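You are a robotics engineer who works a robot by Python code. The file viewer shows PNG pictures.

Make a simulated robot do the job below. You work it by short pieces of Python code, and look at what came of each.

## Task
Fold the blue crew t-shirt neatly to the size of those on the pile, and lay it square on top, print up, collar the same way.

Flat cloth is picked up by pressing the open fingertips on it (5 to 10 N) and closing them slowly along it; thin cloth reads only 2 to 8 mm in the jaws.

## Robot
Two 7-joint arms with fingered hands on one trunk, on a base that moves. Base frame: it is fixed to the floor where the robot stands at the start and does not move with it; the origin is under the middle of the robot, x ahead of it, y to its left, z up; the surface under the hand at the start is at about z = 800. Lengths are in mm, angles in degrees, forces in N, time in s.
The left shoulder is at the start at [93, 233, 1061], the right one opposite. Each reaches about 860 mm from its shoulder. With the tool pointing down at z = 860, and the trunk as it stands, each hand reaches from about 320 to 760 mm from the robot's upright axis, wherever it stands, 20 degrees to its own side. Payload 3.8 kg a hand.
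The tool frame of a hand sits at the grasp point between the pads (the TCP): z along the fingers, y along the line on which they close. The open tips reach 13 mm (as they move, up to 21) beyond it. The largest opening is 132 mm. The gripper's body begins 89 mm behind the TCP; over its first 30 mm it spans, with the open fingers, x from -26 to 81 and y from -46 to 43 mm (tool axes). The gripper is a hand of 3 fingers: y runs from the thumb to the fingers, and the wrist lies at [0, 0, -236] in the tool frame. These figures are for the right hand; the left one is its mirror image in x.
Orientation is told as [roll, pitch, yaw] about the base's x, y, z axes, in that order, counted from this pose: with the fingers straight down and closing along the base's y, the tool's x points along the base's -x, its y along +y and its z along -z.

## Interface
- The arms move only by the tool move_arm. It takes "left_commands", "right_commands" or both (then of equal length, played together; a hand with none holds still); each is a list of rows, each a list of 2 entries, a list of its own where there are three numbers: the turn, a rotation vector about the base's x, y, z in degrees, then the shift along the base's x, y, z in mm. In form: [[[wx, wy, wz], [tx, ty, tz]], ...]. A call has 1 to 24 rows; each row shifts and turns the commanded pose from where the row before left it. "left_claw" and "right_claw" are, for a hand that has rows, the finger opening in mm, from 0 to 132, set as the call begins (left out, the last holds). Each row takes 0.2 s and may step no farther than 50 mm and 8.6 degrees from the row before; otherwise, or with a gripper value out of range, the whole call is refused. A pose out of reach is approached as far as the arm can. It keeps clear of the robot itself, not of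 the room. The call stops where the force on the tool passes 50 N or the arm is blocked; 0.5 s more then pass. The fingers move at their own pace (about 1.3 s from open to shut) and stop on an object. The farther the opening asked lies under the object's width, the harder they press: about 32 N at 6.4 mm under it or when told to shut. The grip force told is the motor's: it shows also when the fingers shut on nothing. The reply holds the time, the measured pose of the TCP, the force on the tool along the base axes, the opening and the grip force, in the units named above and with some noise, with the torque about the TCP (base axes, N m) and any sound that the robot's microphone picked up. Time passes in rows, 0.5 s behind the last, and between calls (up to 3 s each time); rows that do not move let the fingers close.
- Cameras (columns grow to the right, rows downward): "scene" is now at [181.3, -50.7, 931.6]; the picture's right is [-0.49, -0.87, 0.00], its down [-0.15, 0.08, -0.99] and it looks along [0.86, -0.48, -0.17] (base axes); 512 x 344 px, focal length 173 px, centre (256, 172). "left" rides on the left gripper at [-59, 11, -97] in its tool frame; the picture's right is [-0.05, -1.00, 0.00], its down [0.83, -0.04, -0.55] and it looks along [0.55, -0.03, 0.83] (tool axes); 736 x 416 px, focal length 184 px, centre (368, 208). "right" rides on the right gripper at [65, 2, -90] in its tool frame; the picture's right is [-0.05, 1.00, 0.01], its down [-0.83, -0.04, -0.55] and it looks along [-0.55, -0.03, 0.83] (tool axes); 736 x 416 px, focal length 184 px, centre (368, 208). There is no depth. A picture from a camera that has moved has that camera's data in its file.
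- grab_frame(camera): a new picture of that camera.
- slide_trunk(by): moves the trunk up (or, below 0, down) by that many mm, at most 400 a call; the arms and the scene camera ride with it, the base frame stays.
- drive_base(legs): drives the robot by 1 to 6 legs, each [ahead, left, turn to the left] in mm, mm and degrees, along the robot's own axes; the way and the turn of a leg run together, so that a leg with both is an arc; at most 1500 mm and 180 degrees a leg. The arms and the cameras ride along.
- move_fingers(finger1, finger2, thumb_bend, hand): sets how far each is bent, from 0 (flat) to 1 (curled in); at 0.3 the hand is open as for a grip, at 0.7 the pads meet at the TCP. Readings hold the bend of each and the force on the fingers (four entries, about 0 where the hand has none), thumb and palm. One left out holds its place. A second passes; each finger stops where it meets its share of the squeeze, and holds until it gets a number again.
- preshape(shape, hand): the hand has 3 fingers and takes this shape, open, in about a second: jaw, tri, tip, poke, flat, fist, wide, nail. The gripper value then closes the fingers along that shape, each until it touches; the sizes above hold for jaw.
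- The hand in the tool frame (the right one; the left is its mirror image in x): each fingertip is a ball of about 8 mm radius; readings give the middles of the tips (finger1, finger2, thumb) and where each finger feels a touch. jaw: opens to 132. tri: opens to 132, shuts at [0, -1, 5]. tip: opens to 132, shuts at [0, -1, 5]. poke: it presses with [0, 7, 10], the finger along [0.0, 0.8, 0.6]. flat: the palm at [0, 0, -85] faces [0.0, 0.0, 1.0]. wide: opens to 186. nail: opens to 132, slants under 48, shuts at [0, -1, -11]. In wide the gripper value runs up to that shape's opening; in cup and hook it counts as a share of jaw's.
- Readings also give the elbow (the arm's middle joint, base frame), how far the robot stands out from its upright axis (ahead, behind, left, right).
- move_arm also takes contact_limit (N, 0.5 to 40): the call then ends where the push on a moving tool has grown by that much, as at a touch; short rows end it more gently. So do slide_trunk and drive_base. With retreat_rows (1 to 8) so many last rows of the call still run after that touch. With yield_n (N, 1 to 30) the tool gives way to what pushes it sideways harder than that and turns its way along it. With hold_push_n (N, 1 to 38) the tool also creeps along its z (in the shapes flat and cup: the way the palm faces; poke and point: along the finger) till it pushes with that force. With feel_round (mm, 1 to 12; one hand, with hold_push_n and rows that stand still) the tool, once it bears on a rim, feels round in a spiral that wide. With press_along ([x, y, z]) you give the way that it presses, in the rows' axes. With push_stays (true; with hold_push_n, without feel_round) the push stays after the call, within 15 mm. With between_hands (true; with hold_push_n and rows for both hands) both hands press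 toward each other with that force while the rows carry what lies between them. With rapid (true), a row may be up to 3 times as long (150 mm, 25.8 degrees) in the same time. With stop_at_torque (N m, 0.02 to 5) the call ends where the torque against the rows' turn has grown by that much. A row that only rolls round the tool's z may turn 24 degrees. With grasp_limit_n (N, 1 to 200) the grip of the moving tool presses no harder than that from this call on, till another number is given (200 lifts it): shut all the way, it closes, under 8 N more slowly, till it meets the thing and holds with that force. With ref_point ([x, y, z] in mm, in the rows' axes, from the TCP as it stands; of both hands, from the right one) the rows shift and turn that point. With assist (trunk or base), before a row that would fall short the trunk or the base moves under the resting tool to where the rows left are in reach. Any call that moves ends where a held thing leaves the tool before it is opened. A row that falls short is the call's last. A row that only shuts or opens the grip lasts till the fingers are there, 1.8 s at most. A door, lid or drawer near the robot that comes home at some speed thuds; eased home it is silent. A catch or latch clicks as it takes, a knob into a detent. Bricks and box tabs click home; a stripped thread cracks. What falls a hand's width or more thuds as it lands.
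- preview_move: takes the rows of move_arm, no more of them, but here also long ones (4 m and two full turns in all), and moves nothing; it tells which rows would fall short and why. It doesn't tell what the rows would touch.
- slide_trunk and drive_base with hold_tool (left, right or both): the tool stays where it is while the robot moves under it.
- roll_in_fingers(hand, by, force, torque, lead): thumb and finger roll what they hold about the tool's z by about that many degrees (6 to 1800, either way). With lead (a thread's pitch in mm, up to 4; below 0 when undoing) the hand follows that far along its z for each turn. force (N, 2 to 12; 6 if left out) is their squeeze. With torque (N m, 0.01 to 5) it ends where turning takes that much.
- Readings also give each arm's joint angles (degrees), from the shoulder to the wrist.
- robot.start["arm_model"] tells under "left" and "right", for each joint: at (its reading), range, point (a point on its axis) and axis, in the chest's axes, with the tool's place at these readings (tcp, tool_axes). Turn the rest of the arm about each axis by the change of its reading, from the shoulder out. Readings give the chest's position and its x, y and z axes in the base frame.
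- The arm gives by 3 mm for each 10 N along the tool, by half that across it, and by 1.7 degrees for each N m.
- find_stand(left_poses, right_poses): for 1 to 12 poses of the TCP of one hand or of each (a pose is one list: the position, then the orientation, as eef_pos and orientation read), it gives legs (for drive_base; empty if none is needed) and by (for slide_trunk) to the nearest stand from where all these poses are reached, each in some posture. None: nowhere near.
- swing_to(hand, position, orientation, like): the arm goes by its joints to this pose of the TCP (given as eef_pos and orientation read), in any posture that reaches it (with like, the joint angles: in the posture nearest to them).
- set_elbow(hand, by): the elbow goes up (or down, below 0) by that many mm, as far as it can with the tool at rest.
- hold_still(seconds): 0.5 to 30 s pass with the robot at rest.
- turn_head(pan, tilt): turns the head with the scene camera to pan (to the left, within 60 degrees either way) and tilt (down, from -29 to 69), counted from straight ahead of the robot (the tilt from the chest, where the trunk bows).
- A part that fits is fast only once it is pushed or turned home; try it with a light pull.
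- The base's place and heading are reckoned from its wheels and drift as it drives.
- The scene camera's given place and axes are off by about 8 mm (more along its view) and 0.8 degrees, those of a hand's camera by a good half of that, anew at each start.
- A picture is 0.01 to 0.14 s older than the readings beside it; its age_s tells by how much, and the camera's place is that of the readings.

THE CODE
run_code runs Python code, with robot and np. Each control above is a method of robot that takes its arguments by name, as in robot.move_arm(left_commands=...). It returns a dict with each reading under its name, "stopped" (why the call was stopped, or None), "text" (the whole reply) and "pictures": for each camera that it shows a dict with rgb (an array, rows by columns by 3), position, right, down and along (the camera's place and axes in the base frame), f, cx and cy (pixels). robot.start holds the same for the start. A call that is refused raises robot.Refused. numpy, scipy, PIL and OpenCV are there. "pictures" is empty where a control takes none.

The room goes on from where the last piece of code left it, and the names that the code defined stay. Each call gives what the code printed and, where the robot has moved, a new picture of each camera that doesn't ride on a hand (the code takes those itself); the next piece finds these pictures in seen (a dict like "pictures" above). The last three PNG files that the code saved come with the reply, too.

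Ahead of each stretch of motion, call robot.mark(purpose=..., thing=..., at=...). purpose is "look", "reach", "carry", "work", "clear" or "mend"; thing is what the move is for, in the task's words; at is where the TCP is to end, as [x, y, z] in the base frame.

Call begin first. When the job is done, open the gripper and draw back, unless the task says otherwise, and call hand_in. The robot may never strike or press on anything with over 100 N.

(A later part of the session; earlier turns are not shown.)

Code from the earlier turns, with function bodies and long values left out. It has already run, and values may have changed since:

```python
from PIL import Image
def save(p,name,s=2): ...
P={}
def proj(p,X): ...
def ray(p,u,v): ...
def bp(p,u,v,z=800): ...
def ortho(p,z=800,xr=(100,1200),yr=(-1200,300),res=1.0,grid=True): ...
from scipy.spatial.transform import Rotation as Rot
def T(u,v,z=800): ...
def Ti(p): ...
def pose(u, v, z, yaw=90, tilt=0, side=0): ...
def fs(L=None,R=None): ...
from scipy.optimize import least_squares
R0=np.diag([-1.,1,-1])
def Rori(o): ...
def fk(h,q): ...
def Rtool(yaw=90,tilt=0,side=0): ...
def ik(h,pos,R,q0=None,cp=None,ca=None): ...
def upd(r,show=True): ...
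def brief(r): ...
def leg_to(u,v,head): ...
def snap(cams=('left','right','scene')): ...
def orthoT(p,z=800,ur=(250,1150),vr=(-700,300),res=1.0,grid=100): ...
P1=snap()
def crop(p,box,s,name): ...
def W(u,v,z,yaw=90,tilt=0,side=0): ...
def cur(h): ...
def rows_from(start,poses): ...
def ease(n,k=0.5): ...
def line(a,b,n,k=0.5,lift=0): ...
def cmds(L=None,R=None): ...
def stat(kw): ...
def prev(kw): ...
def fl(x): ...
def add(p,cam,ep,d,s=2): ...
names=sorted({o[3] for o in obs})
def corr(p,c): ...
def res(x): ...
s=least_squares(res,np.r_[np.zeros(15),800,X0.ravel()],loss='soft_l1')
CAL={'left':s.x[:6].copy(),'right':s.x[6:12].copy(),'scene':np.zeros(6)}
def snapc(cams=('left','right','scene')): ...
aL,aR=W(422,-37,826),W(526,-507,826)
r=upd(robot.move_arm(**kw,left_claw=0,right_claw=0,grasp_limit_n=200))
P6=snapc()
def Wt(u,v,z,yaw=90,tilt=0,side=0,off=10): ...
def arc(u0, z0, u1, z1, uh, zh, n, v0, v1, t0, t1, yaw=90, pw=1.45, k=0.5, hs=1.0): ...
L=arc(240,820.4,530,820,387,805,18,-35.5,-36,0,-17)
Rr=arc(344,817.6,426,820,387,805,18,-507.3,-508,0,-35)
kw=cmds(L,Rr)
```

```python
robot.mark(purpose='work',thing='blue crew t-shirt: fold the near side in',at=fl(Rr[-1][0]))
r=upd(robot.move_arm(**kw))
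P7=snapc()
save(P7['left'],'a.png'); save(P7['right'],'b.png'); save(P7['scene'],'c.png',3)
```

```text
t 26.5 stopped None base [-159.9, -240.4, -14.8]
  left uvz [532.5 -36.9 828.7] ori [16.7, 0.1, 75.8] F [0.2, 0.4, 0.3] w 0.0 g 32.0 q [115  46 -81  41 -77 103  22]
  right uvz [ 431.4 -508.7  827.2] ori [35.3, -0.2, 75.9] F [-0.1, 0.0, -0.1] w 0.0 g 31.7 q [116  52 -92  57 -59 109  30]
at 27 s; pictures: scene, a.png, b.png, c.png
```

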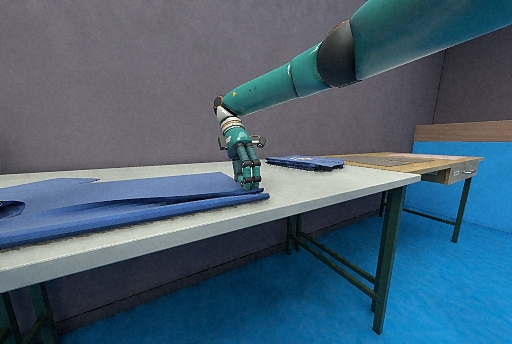

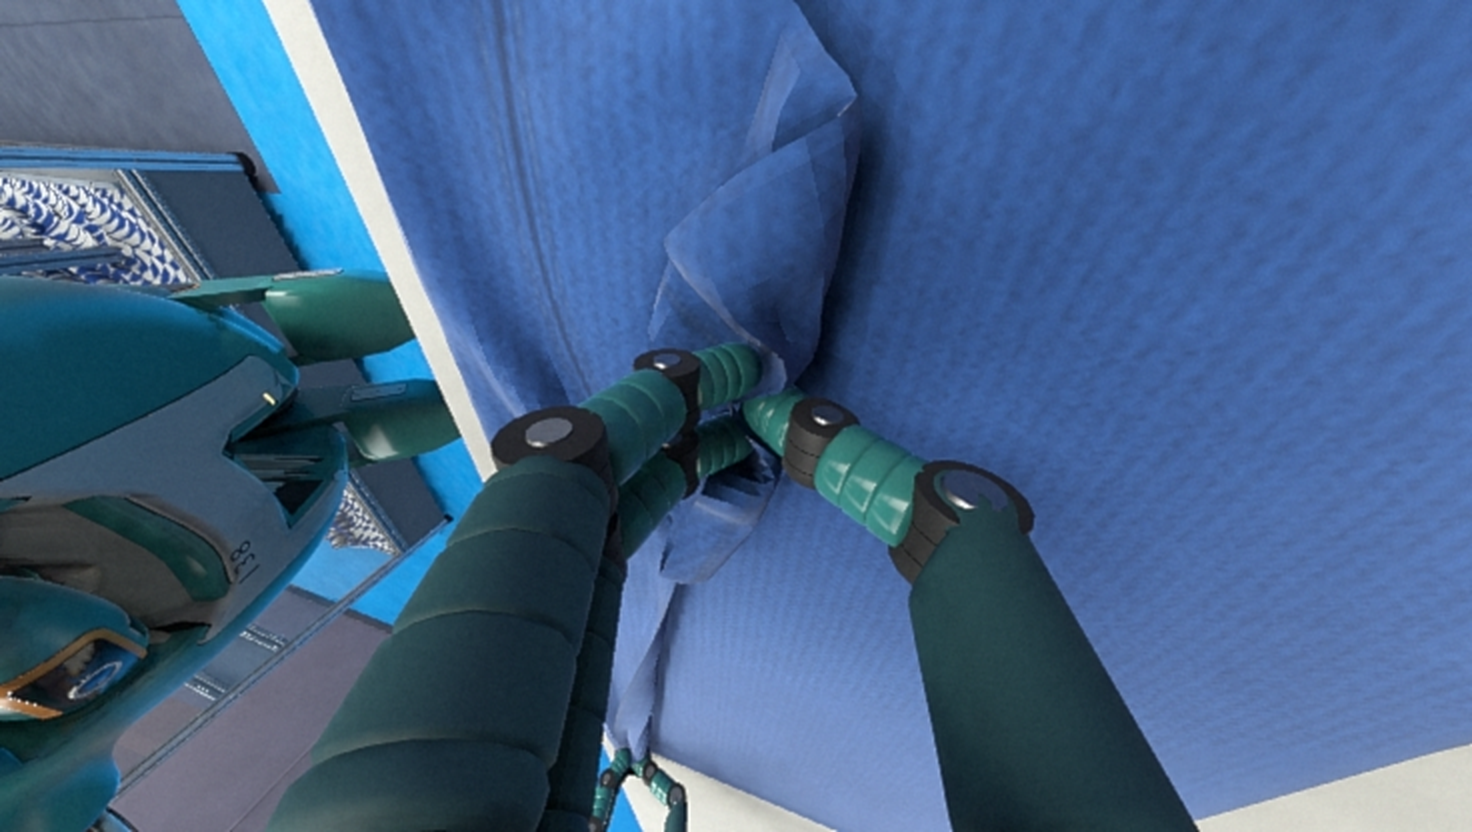

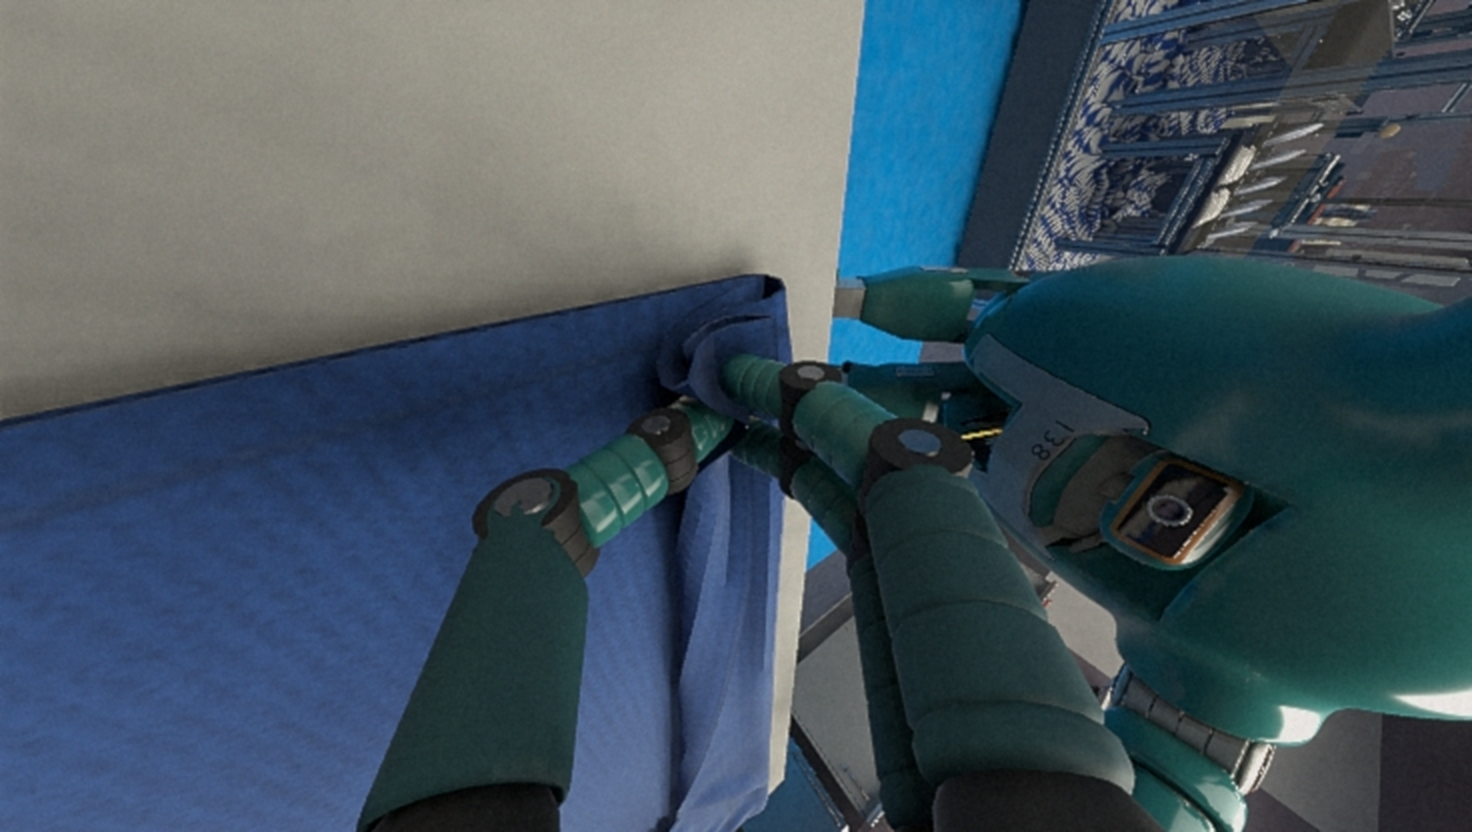

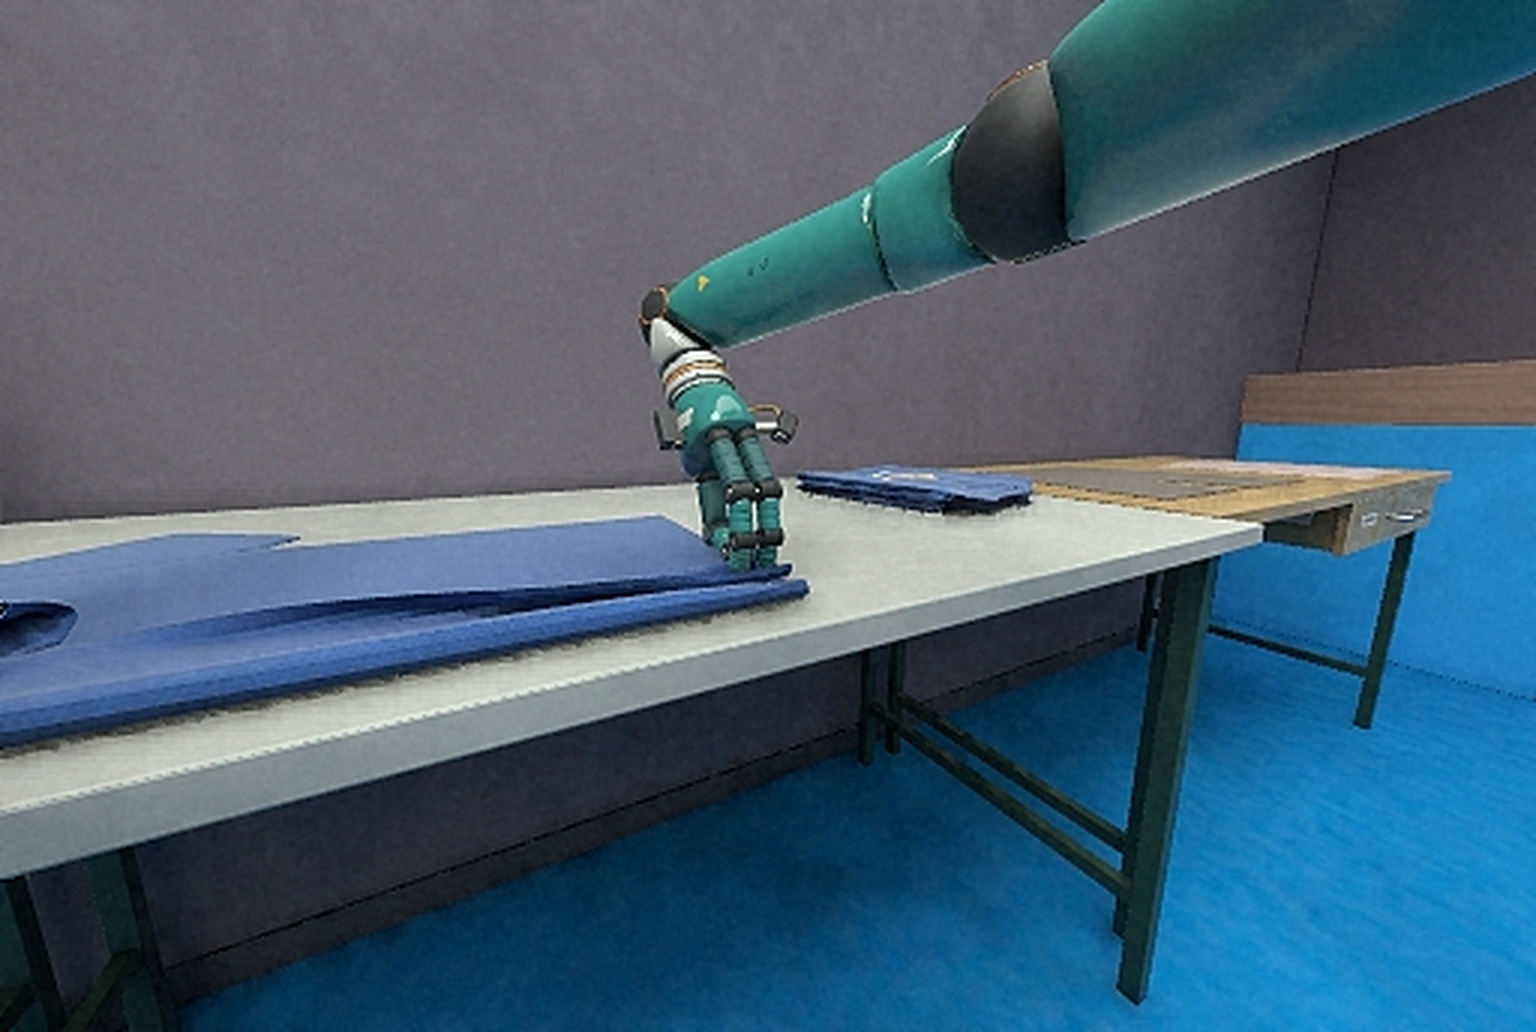

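```python
for c,n in(('left','a'),('right','b')): Image.fromarray(orthoT(P7[c],z=806,ur=(300,850),vr=(-600,200),res=0.55,grid=50)).save(n+'.png')
```

```text
at 27 s; pictures: a.png, b.png
```

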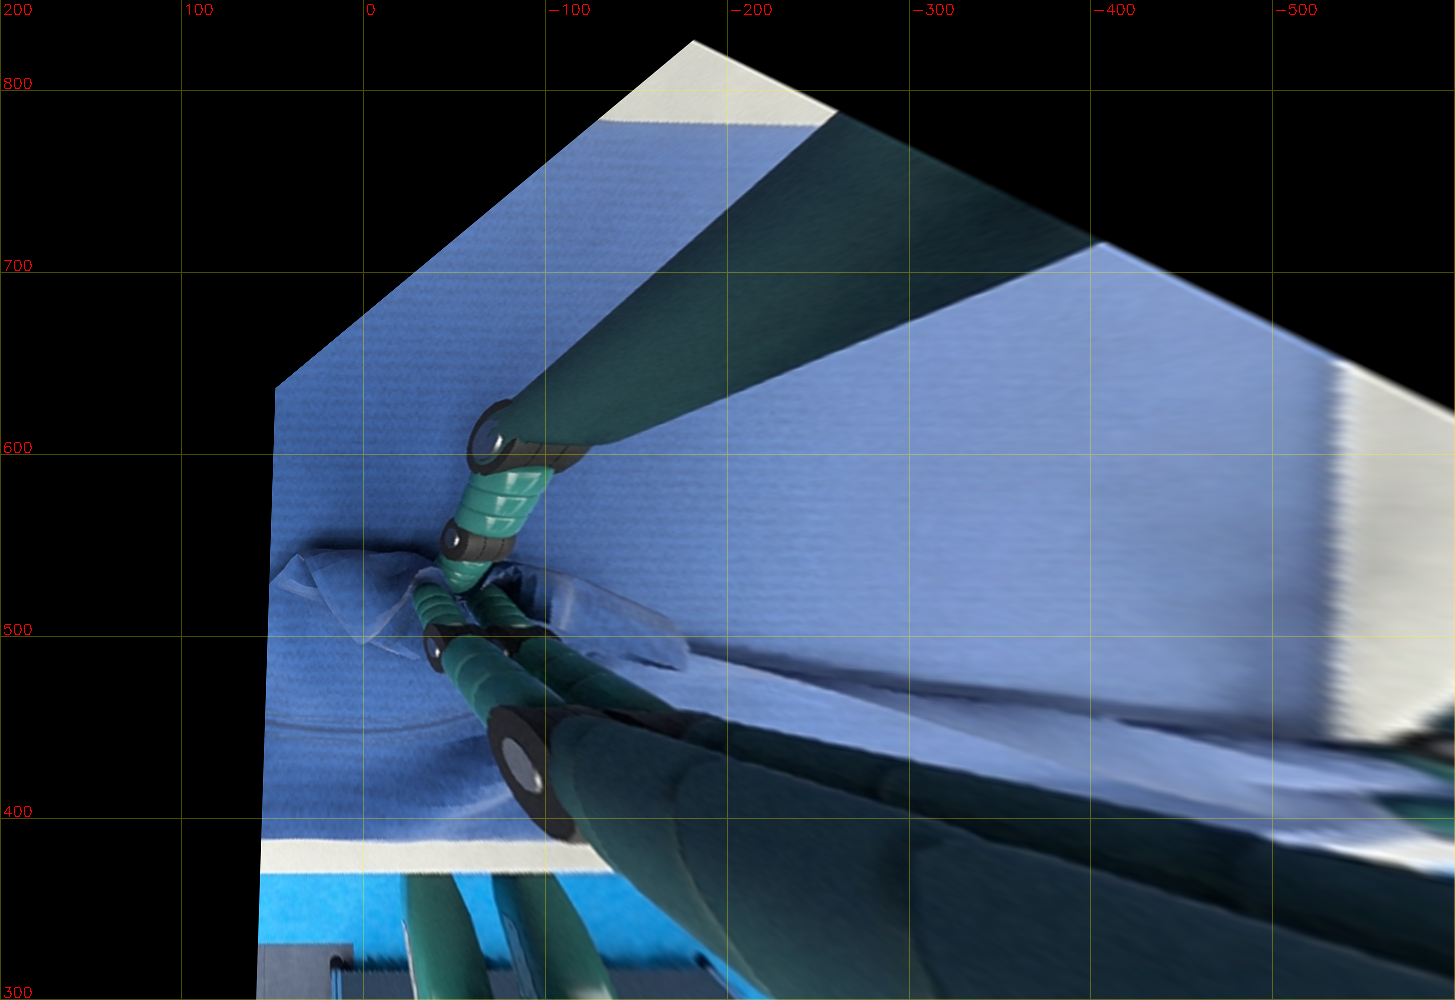

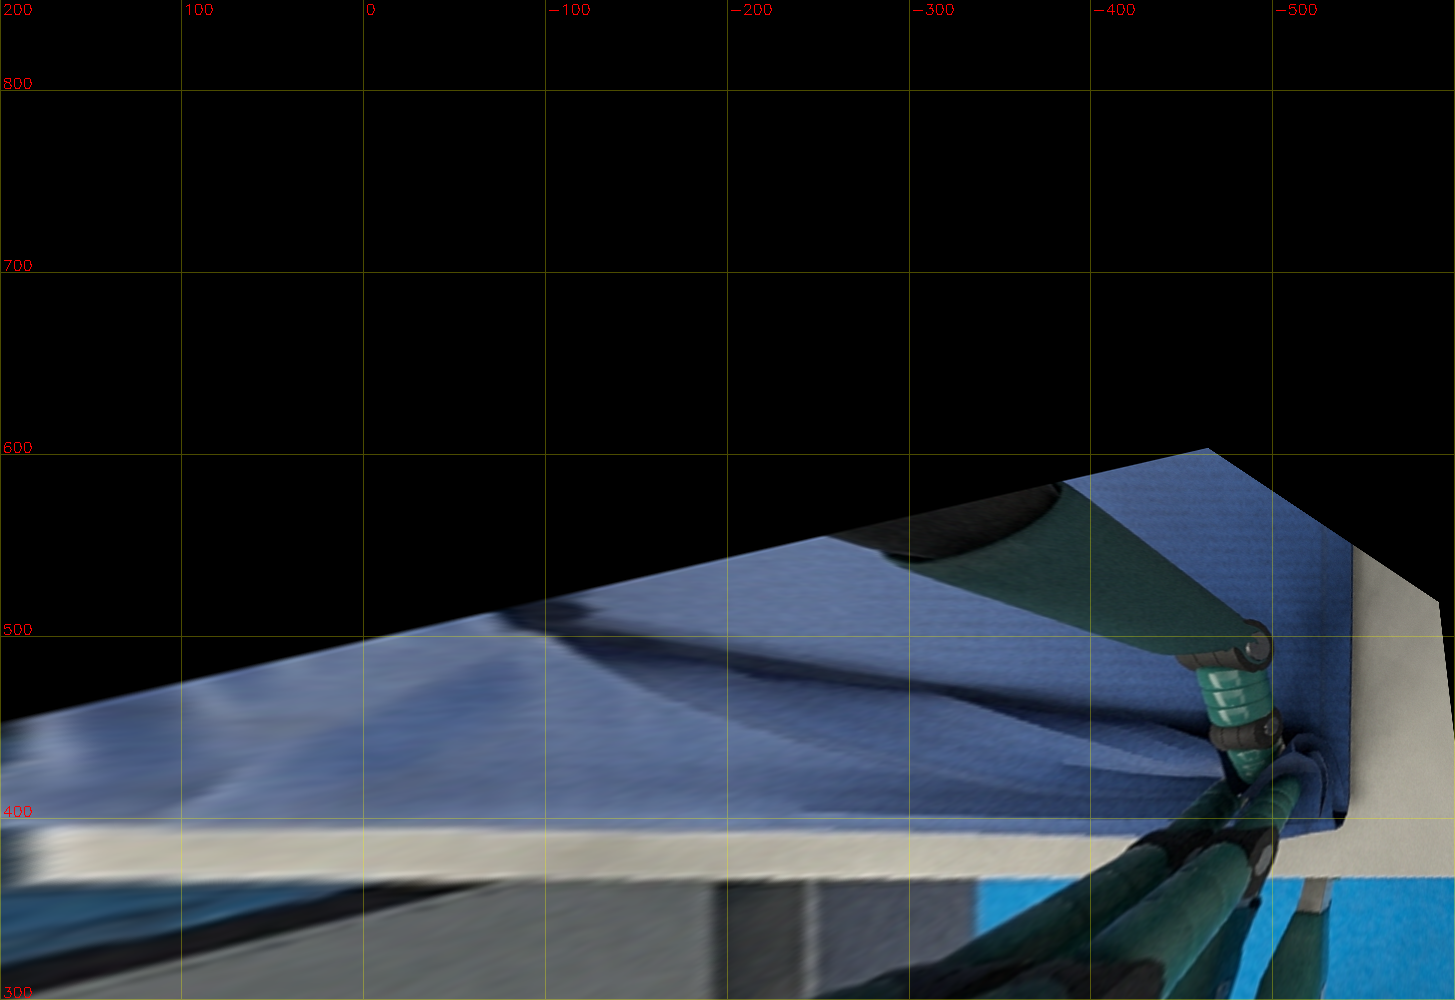

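```python
robot.mark(purpose='clear',thing='blue crew t-shirt',at=fl(T(505,-508,915)))
a1,b1=W(536,-37,835,90,-10),W(436,-508,836,90,-20)
a2,b2=W(590,-38,840),W(497,-508,839)
L=line(cur('left'),a1,3,0)+line(a1,a2,4,0)+line(a2,W(596,-40,915),4,0.5)
Rr=line(cur('right'),b1,3,0)+line(b1,b2,4,0)+line(b2,W(505,-508,915),4,0.5)
kw=cmds(L,Rr); stat(kw); pv=robot.preview_move(**kw)['text']; print(pv)
if 'short' not in pv:
    r=upd(robot.move_arm(**kw,left_claw=34,right_claw=34))
    P8=snapc()
    for c,n in(('left','a'),('right','b')): Image.fromarray(orthoT(P8[c],z=806,ur=(300,1000),vr=(-650,250),res=0.65,grid=50)).save(n+'.png')
    save(P8['scene'],'c.png',3)
```

```text
left_commands 11 max turn 2.5 max step 22.7
right_commands 11 max turn 5.1 max step 23.1
every row is in reach
left fingertips at the last pose, as now bent (base frame): [[567.0, -173.0, 910.0], [561.0, -196.0, 910.0], [576.0, -188.0, 911.0]]
right fingertips at the last pose, as now bent (base frame): [[357.0, -628.0, 911.0], [363.0, -605.0, 910.0], [373.0, -619.0, 912.0]]
t 29.3 stopped None base [-159.9, -240.4, -14.8]
  left uvz [596.6 -40.2 915.2] ori [0.1, 0.2, 75.8] F [0.8, 0.1, 0.1] w 34.5 g 0.0 q [123  46 -79  38 -83  97  20]
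  right uvz [ 505.6 -508.5  915.1] ori [0.0, 0.1, 75.5] F [0.0, 0.3, -0.1] w 34.0 g 0.0 q [127  65 -88  78 -74  90  40]
at 29 s; pictures: scene, a.png, b.png, c.png
```

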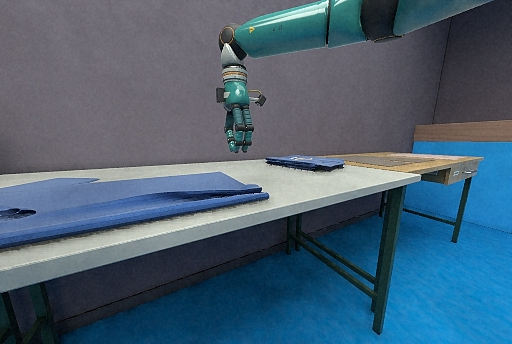

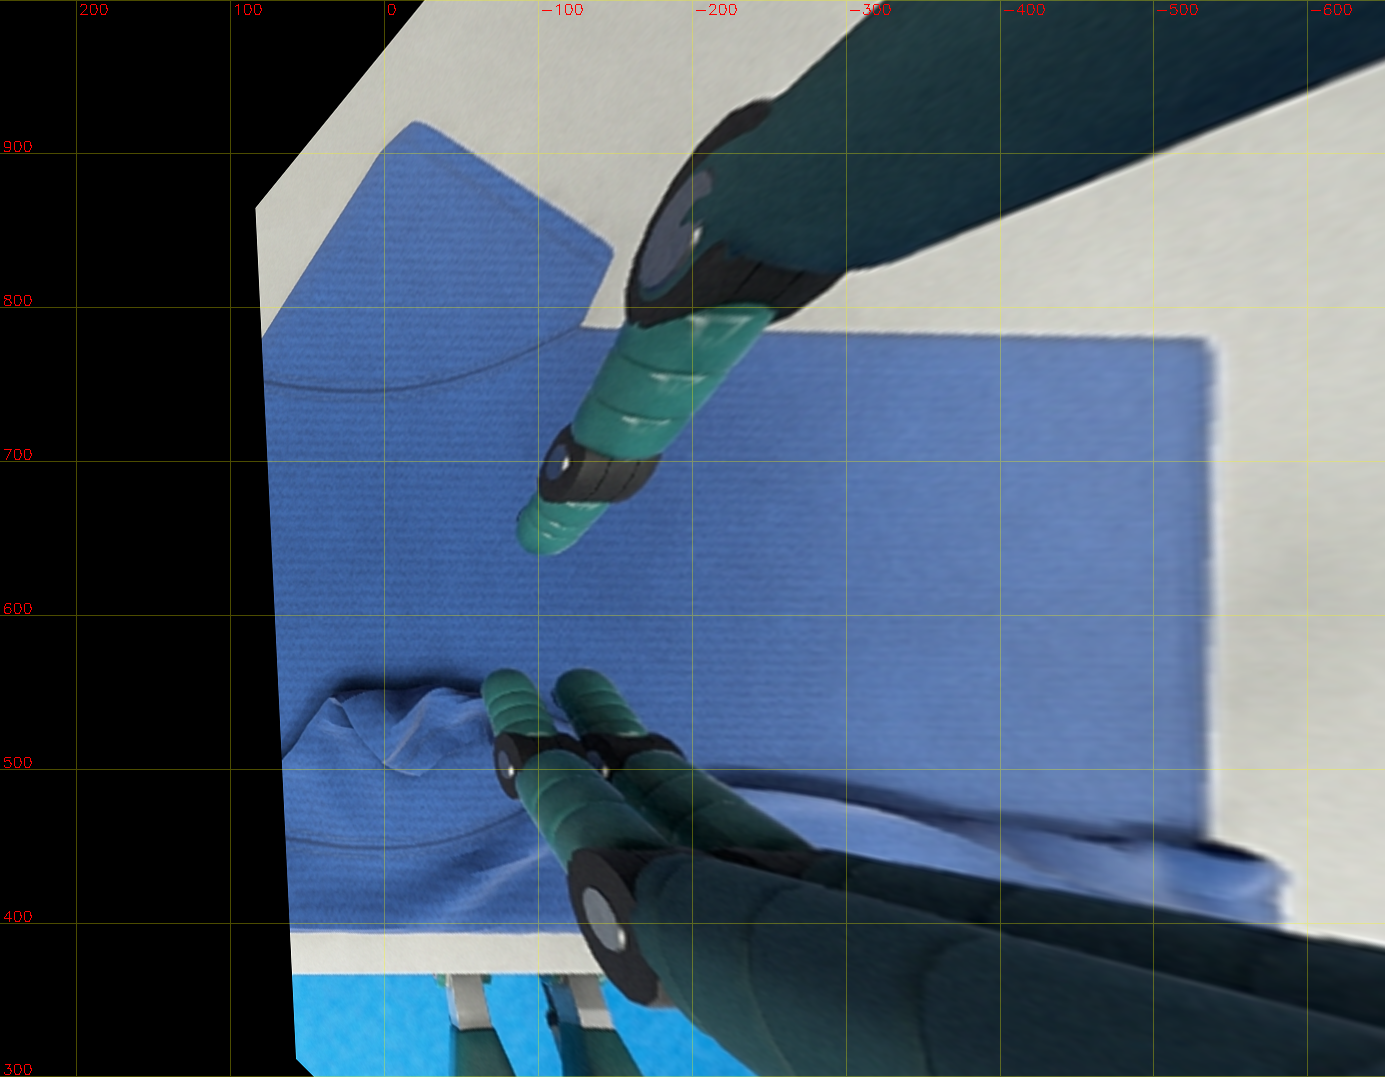

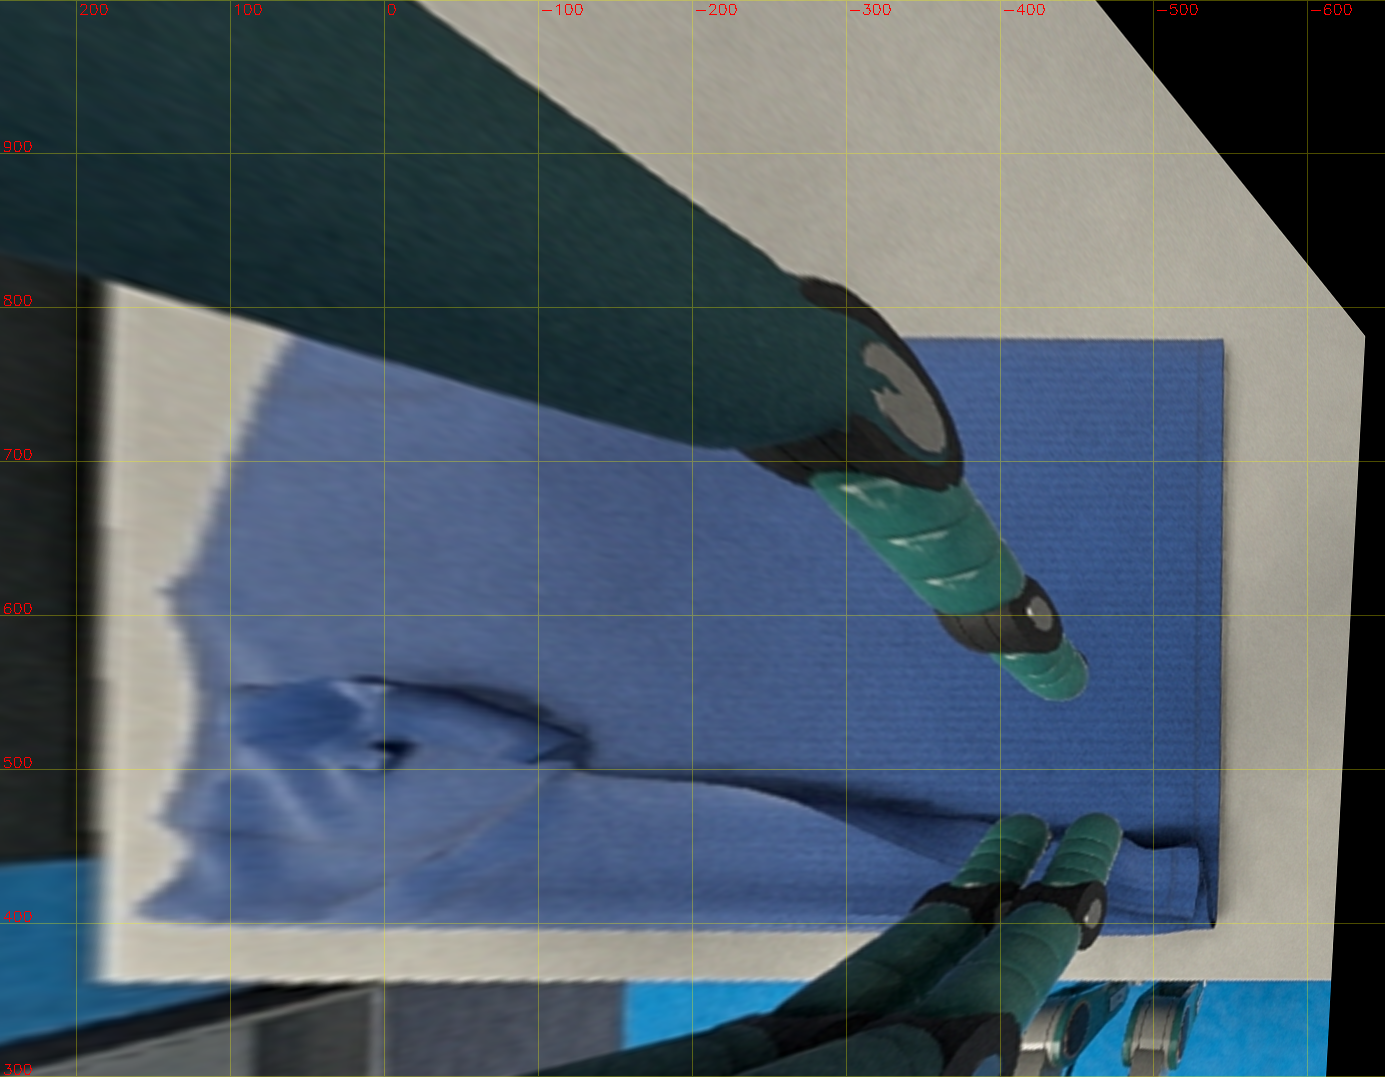

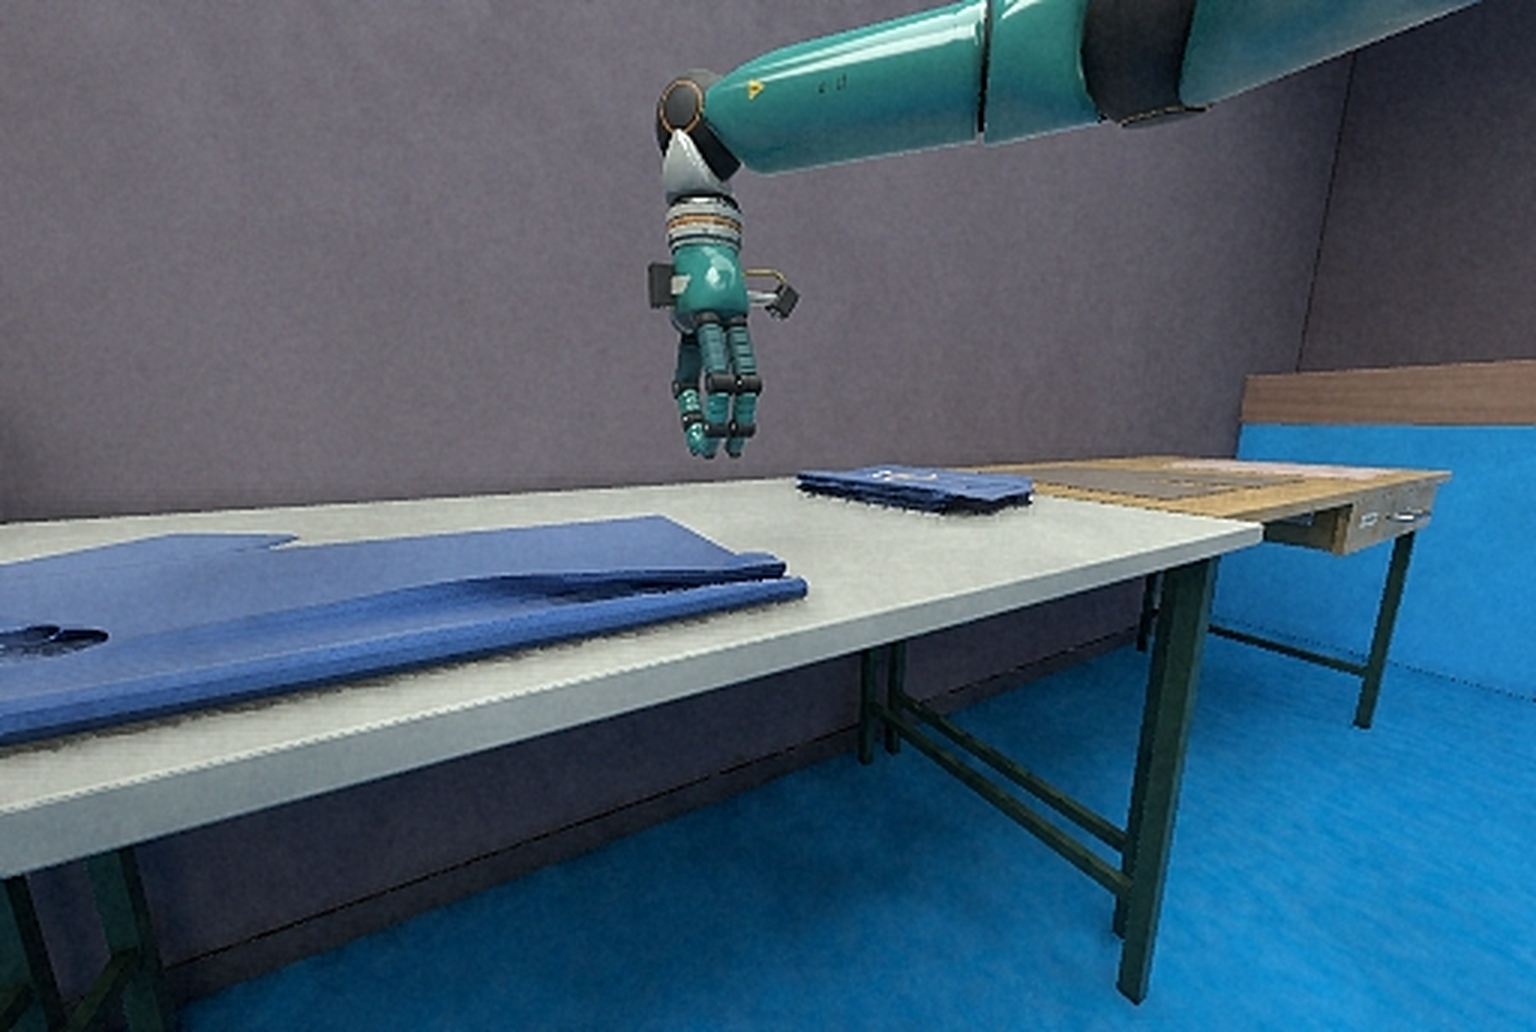

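```python
crop(P8['left'],(200,0,460,260),5,'a.png'); crop(P8['right'],(300,90,520,330),5,'b.png'); crop(P8['scene'],(0,160,290,260),5,'c.png')
```

```text
at 29 s; pictures: a.png, b.png, c.png
```

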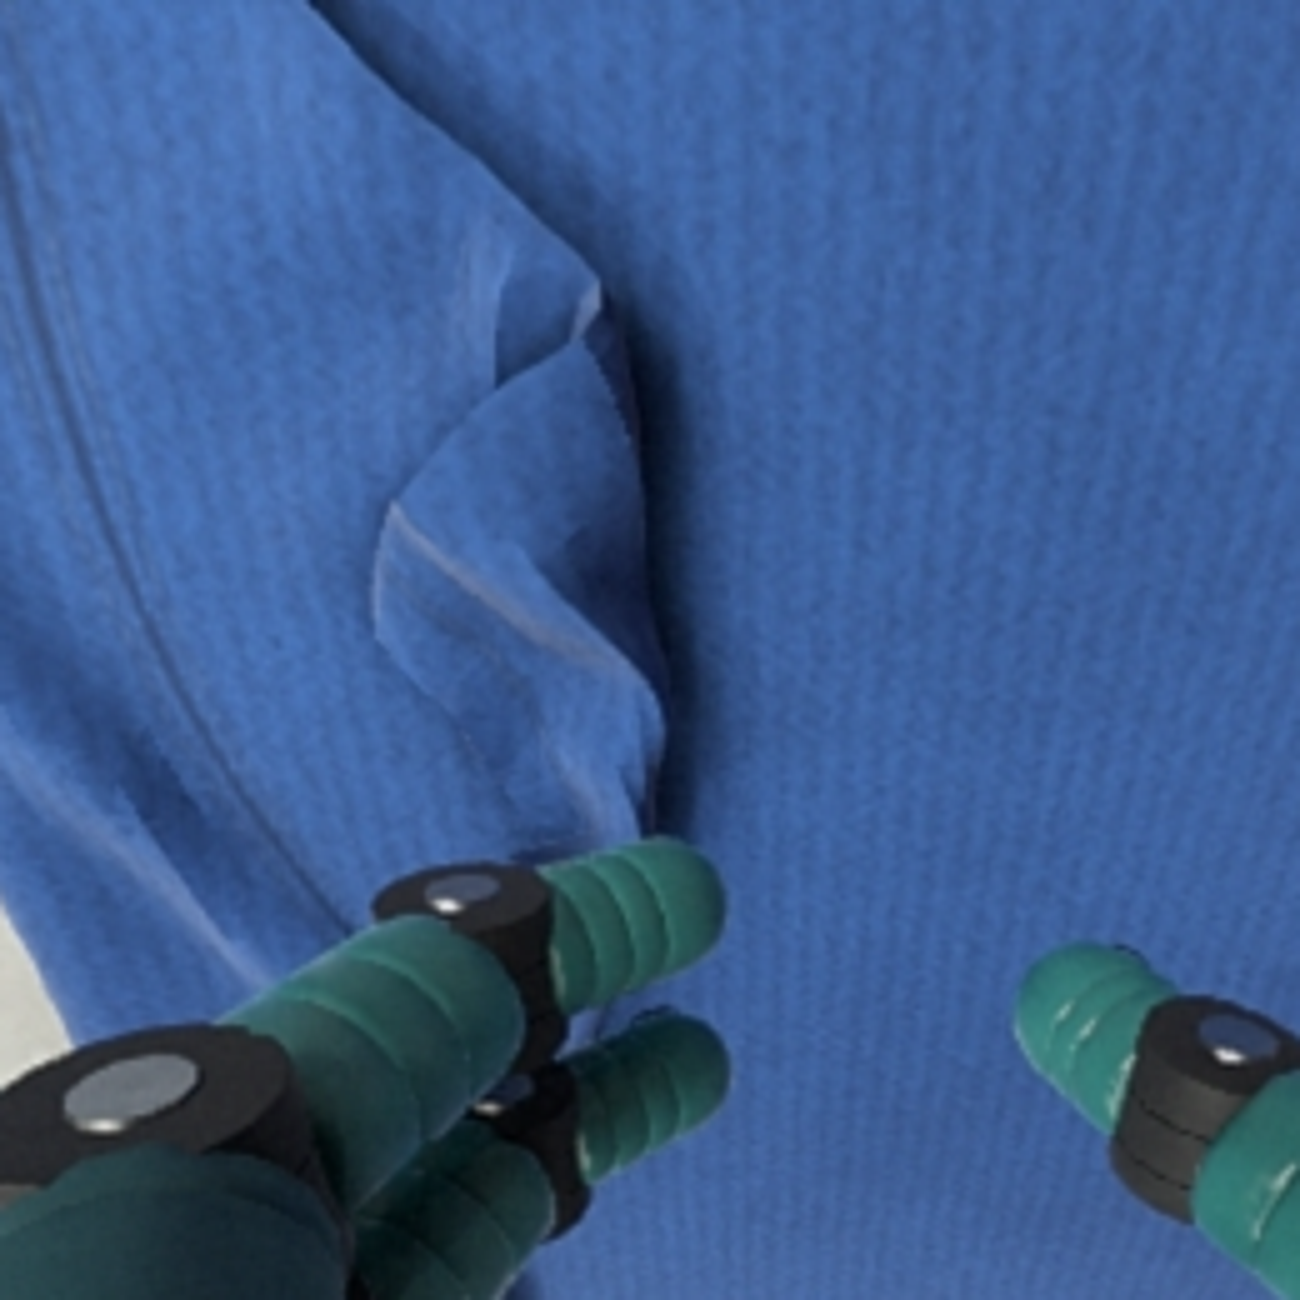

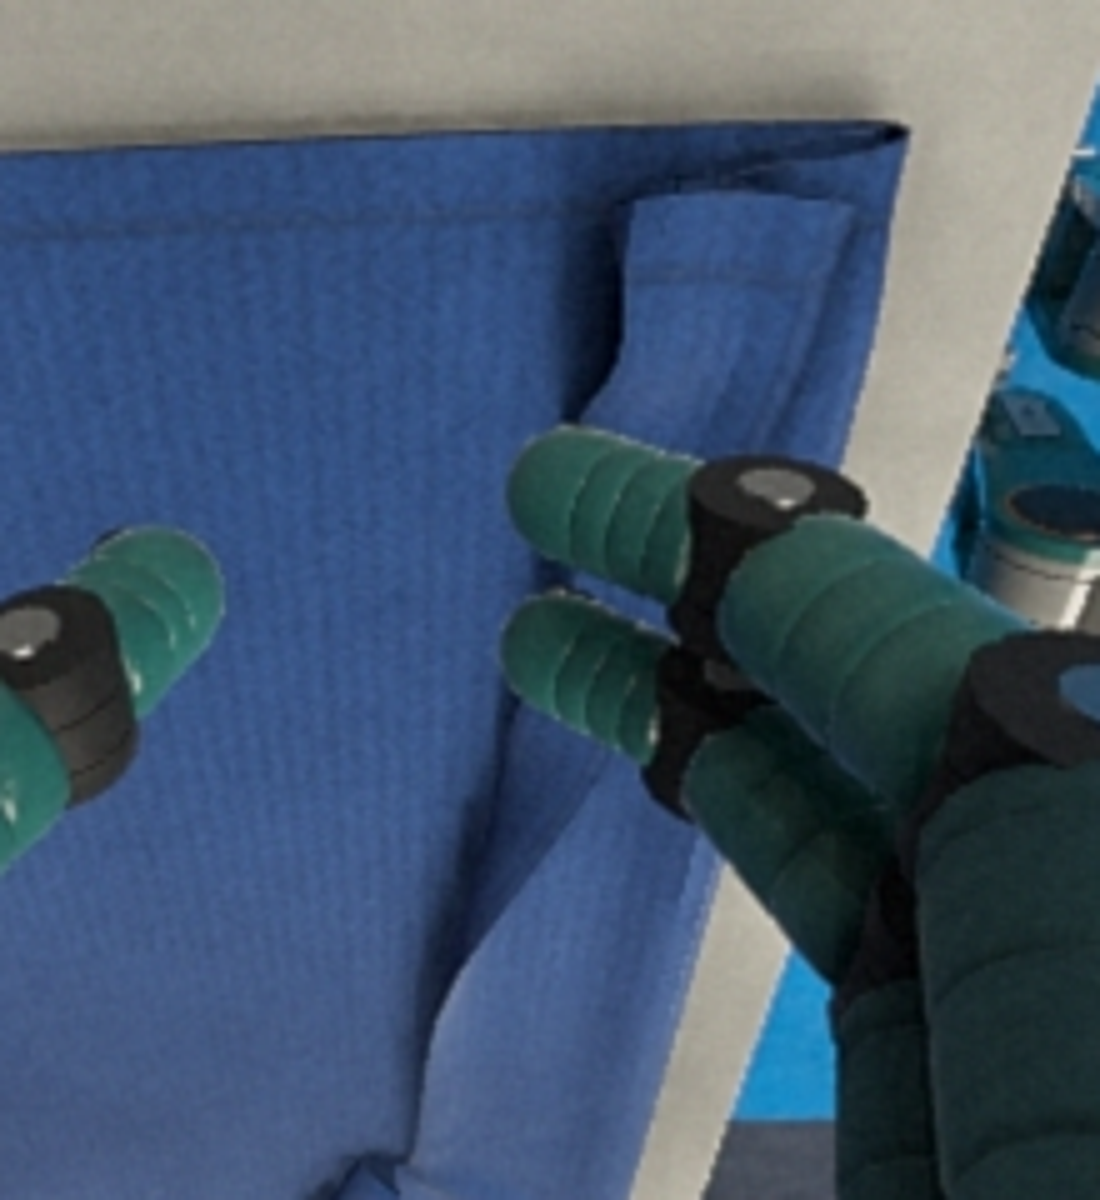

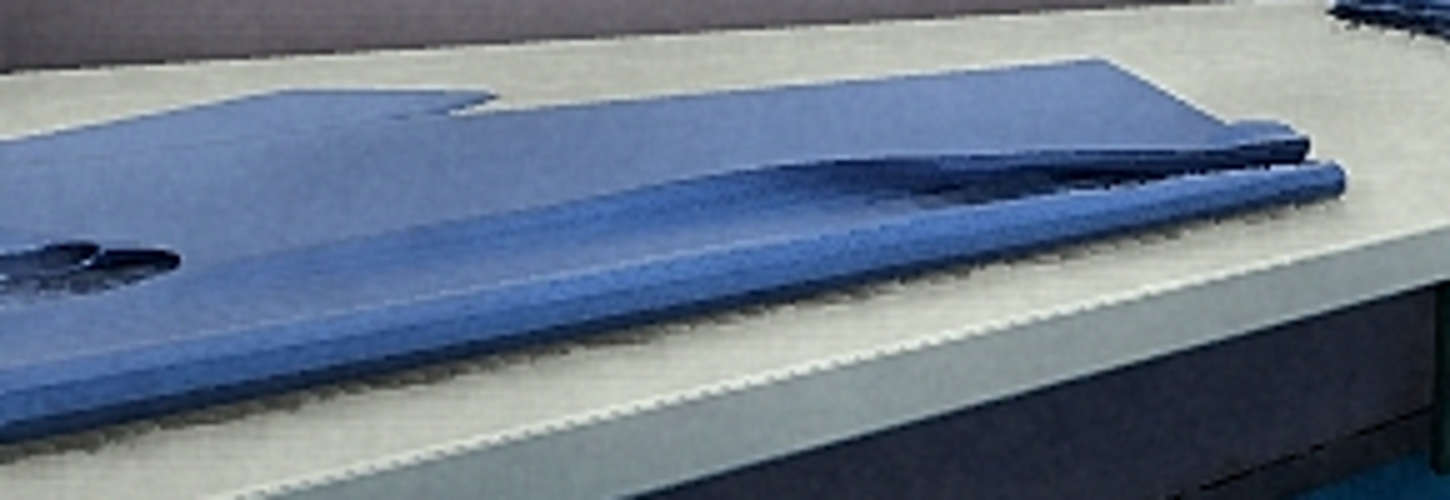

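```python
crop(P['scene'],(130,155,430,275),5,'a.png'); crop(P1['scene'],(0,150,300,250),5,'b.png')
PT={n:np.r_[X,803.] for n,X in zip(names,s.x[16:].reshape(-1,2))}; DR0=s.x[12:15].copy()
def pt0(k): return Rot.from_euler('z',DR0[2],degrees=True).apply(PT[k])+[DR0[0],DR0[1],0]
for k in PT: print(k,np.round((proj(P['scene'],pt0(k))[0]-[130,155])*5),np.round((proj(P1['scene'],PT[k])[0]-[0,150])*5))
```

```text
ap [699. 265.] [ 68. 377.]
cl [794. 305.] [ 61. 427.]
cu [414. 528.] [-2134.  1034.]
fap [527.  75.] [514. 123.]
fcl [533.  66.] [552. 112.]
fcu [397.  60.] [380. 111.]
hf [908.  58.] [1027.   87.]
hn [1443.  184.] [1244.  197.]
sh [ 81. 289.] [-1402.   547.]
tc [-1038.   806.] [193217. -42049.]
at 29 s; pictures: a.png, b.png
```

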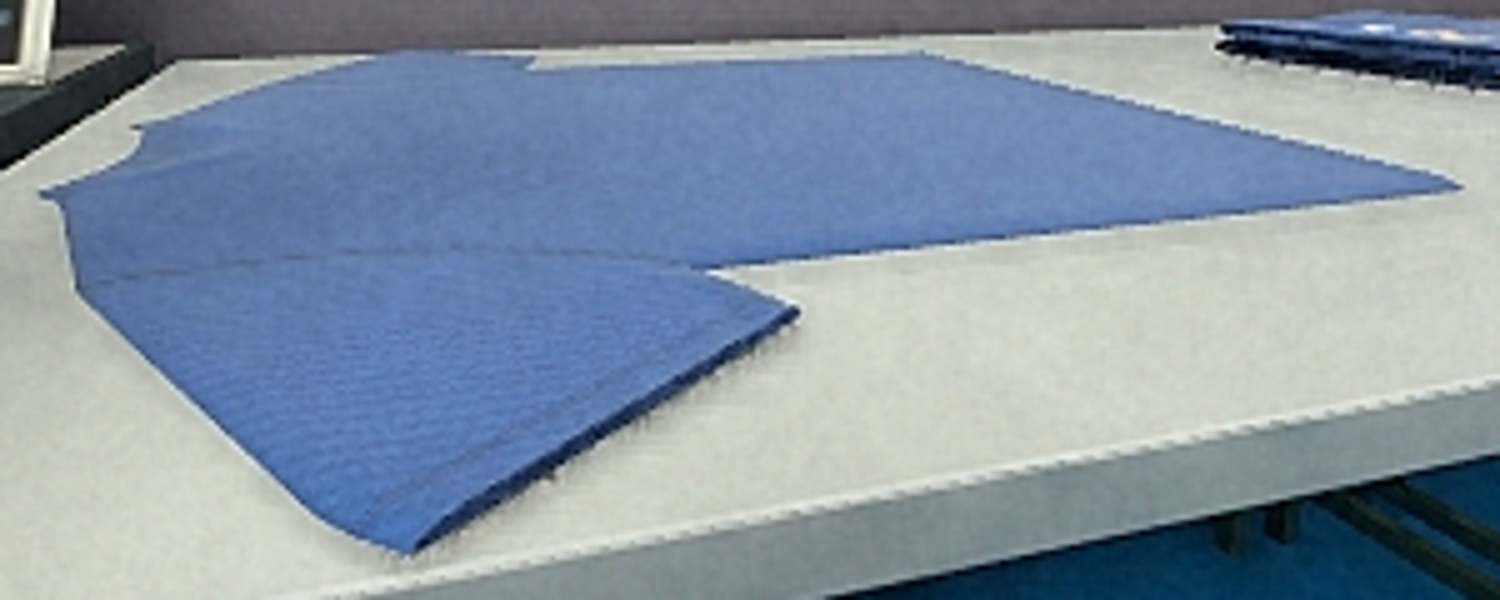

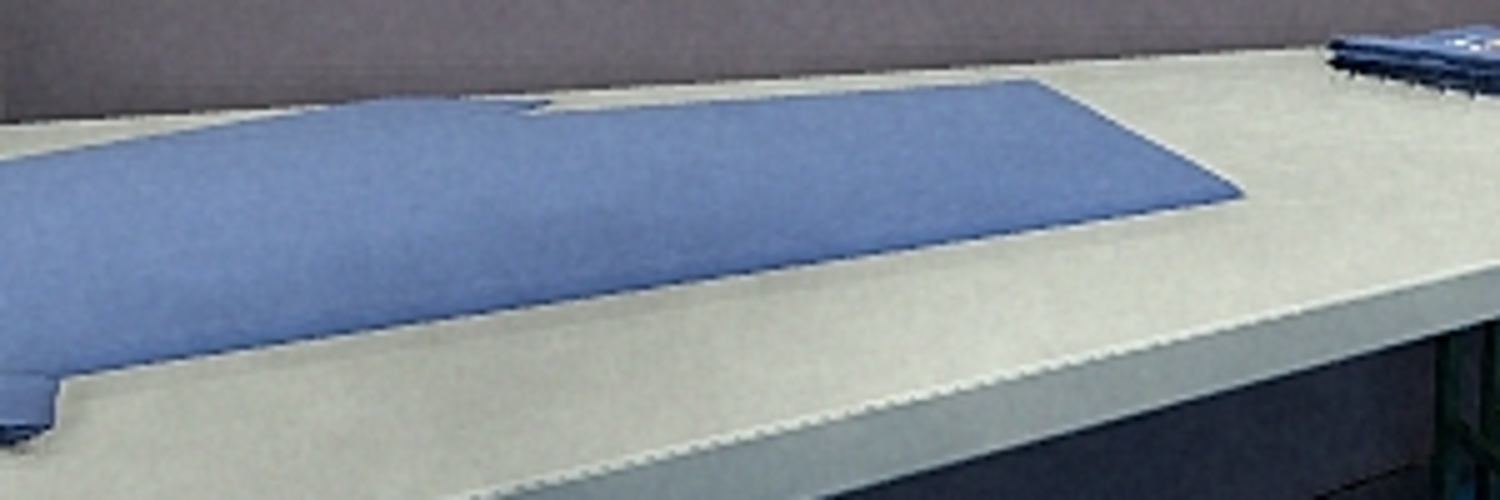

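```python
so=[(P['scene'],pt0(k),np.array(v)/5+[130,155]) for k,v in dict(ap=(706,268),cl=(800,311),cu=(413,549),fap=(526,70),fcl=(536,58),fcu=(403,51),hf=(922,53),hn=(1464,186),sh=(77,289)).items()]
so+=[(P1['scene'],PT[k],np.array(v)/5+[0,150]) for k,v in dict(ap=(62,376),cl=(53,426),fap=(520,114),fcl=(554,102),fcu=(378,99),hf=(1035,80),hn=(1246,194)).items()]
f=lambda c: np.r_[np.concatenate([(proj(corr(p,c),X)[0]-uv)/0.6 for p,X,uv in so]),c[:3]/0.8,c[3:]/8]
ss=least_squares(f,np.zeros(6)); print(np.round(ss.x,2),np.round(ss.fun,1)); CAL['scene']=ss.x
def tri(*views):
    A=np.zeros((3,3));b=np.zeros(3);ds=[]
    for p,u,v in views:
        d=ray(p,u,v); d/=np.linalg.norm(d); M=np.eye(3)-np.outer(d,d); A+=M;b+=M@p['position']; ds.append((M,p['position']))
    X=np.linalg.solve(A,b); return np.round(Ti(X),1),np.round([np.linalg.norm(M@(X-c)) for M,c in ds],1)
sc=corr(P8['scene'],CAL['scene']); rr=P8['right']; ll=P8['left']
print('margin corner',tri((sc,1308/5,160+148/5),(rr,300+857/5,90+207/5)))
print('crease corner',tri((sc,1346/5,160+180/5),(rr,300+908/5,90+131/5)))
print('hood top',tri((sc,1262/5,160+121/5),(rr,300+660/5,90+196/5)))
# the free edge: rays of the scene camera cut with u planes
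for px in[(850,161),(1000,166),(1100,163),(1200,160),(950,200),(1100,190)]:
    d=ray(sc,px[0]/5,160+px[1]/5); o=Ti(sc['position']); d=Ti(d)
    print(px,[np.round(o+d*(u-o[0])/d[0]) for u in(400,420,440,460)])
print('sleeve tip',tri((ll,200+395/5,502/5),(P7['left'],665/2,243/2)))
```

```text
[-0.74 -0.35 -0.32 -0.19 -4.32  5.97] [-0.5 -0.1  0.5  0.2 -0.1 -0.8  2.  -0.8  0.8  0.3 -0.6  0.3 -2.1 -0.1
 -0.5  0.4  0.7  0.2 -0.5 -0.2 -0.5  0.7 -0.8 -0.3  0.6 -0.1  2.1  0.3
 -1.3 -0.6  1.   0.4 -0.9 -0.4 -0.4 -0.  -0.5  0.7]
margin corner (array([ 413.2, -526.9,  823.2]), array([1.9, 1.9]))
crease corner (array([ 400. , -538.1,  810.1]), array([1.2, 1.2]))
hood top (array([ 452.8, -528.3,  826.4]), array([5.3, 5.3]))
(850, 161) [array([ 400., -339.,  848.]), array([ 420., -340.,  843.]), array([ 440., -340.,  837.]), array([ 460., -341.,  832.])]
(1000, 166) [array([ 400., -387.,  839.]), array([ 420., -391.,  833.]), array([ 440., -395.,  827.]), array([ 460., -398.,  821.])]
(1100, 163) [array([ 400., -424.,  835.]), array([ 420., -430.,  829.]), array([ 440., -436.,  822.]), array([ 460., -442.,  816.])]
(1200, 160) [array([ 400., -465.,  830.]), array([ 420., -474.,  823.]), array([ 440., -483.,  817.]), array([ 460., -492.,  810.])]
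(950, 200) [array([ 400., -369.,  830.]), array([ 420., -372.,  823.]), array([ 440., -375.,  816.]), array([ 460., -377.,  809.])]
(1100, 190) [array([ 400., -423.,  824.]), array([ 420., -430.,  817.]), array([ 440., -436.,  810.]), array([ 460., -442.,  803.])]
sleeve tip (array([519.4,   7.2, 848.3]), array([3.3, 3.3]))
at 29 s; pictures: none, as the robot has not moved
```

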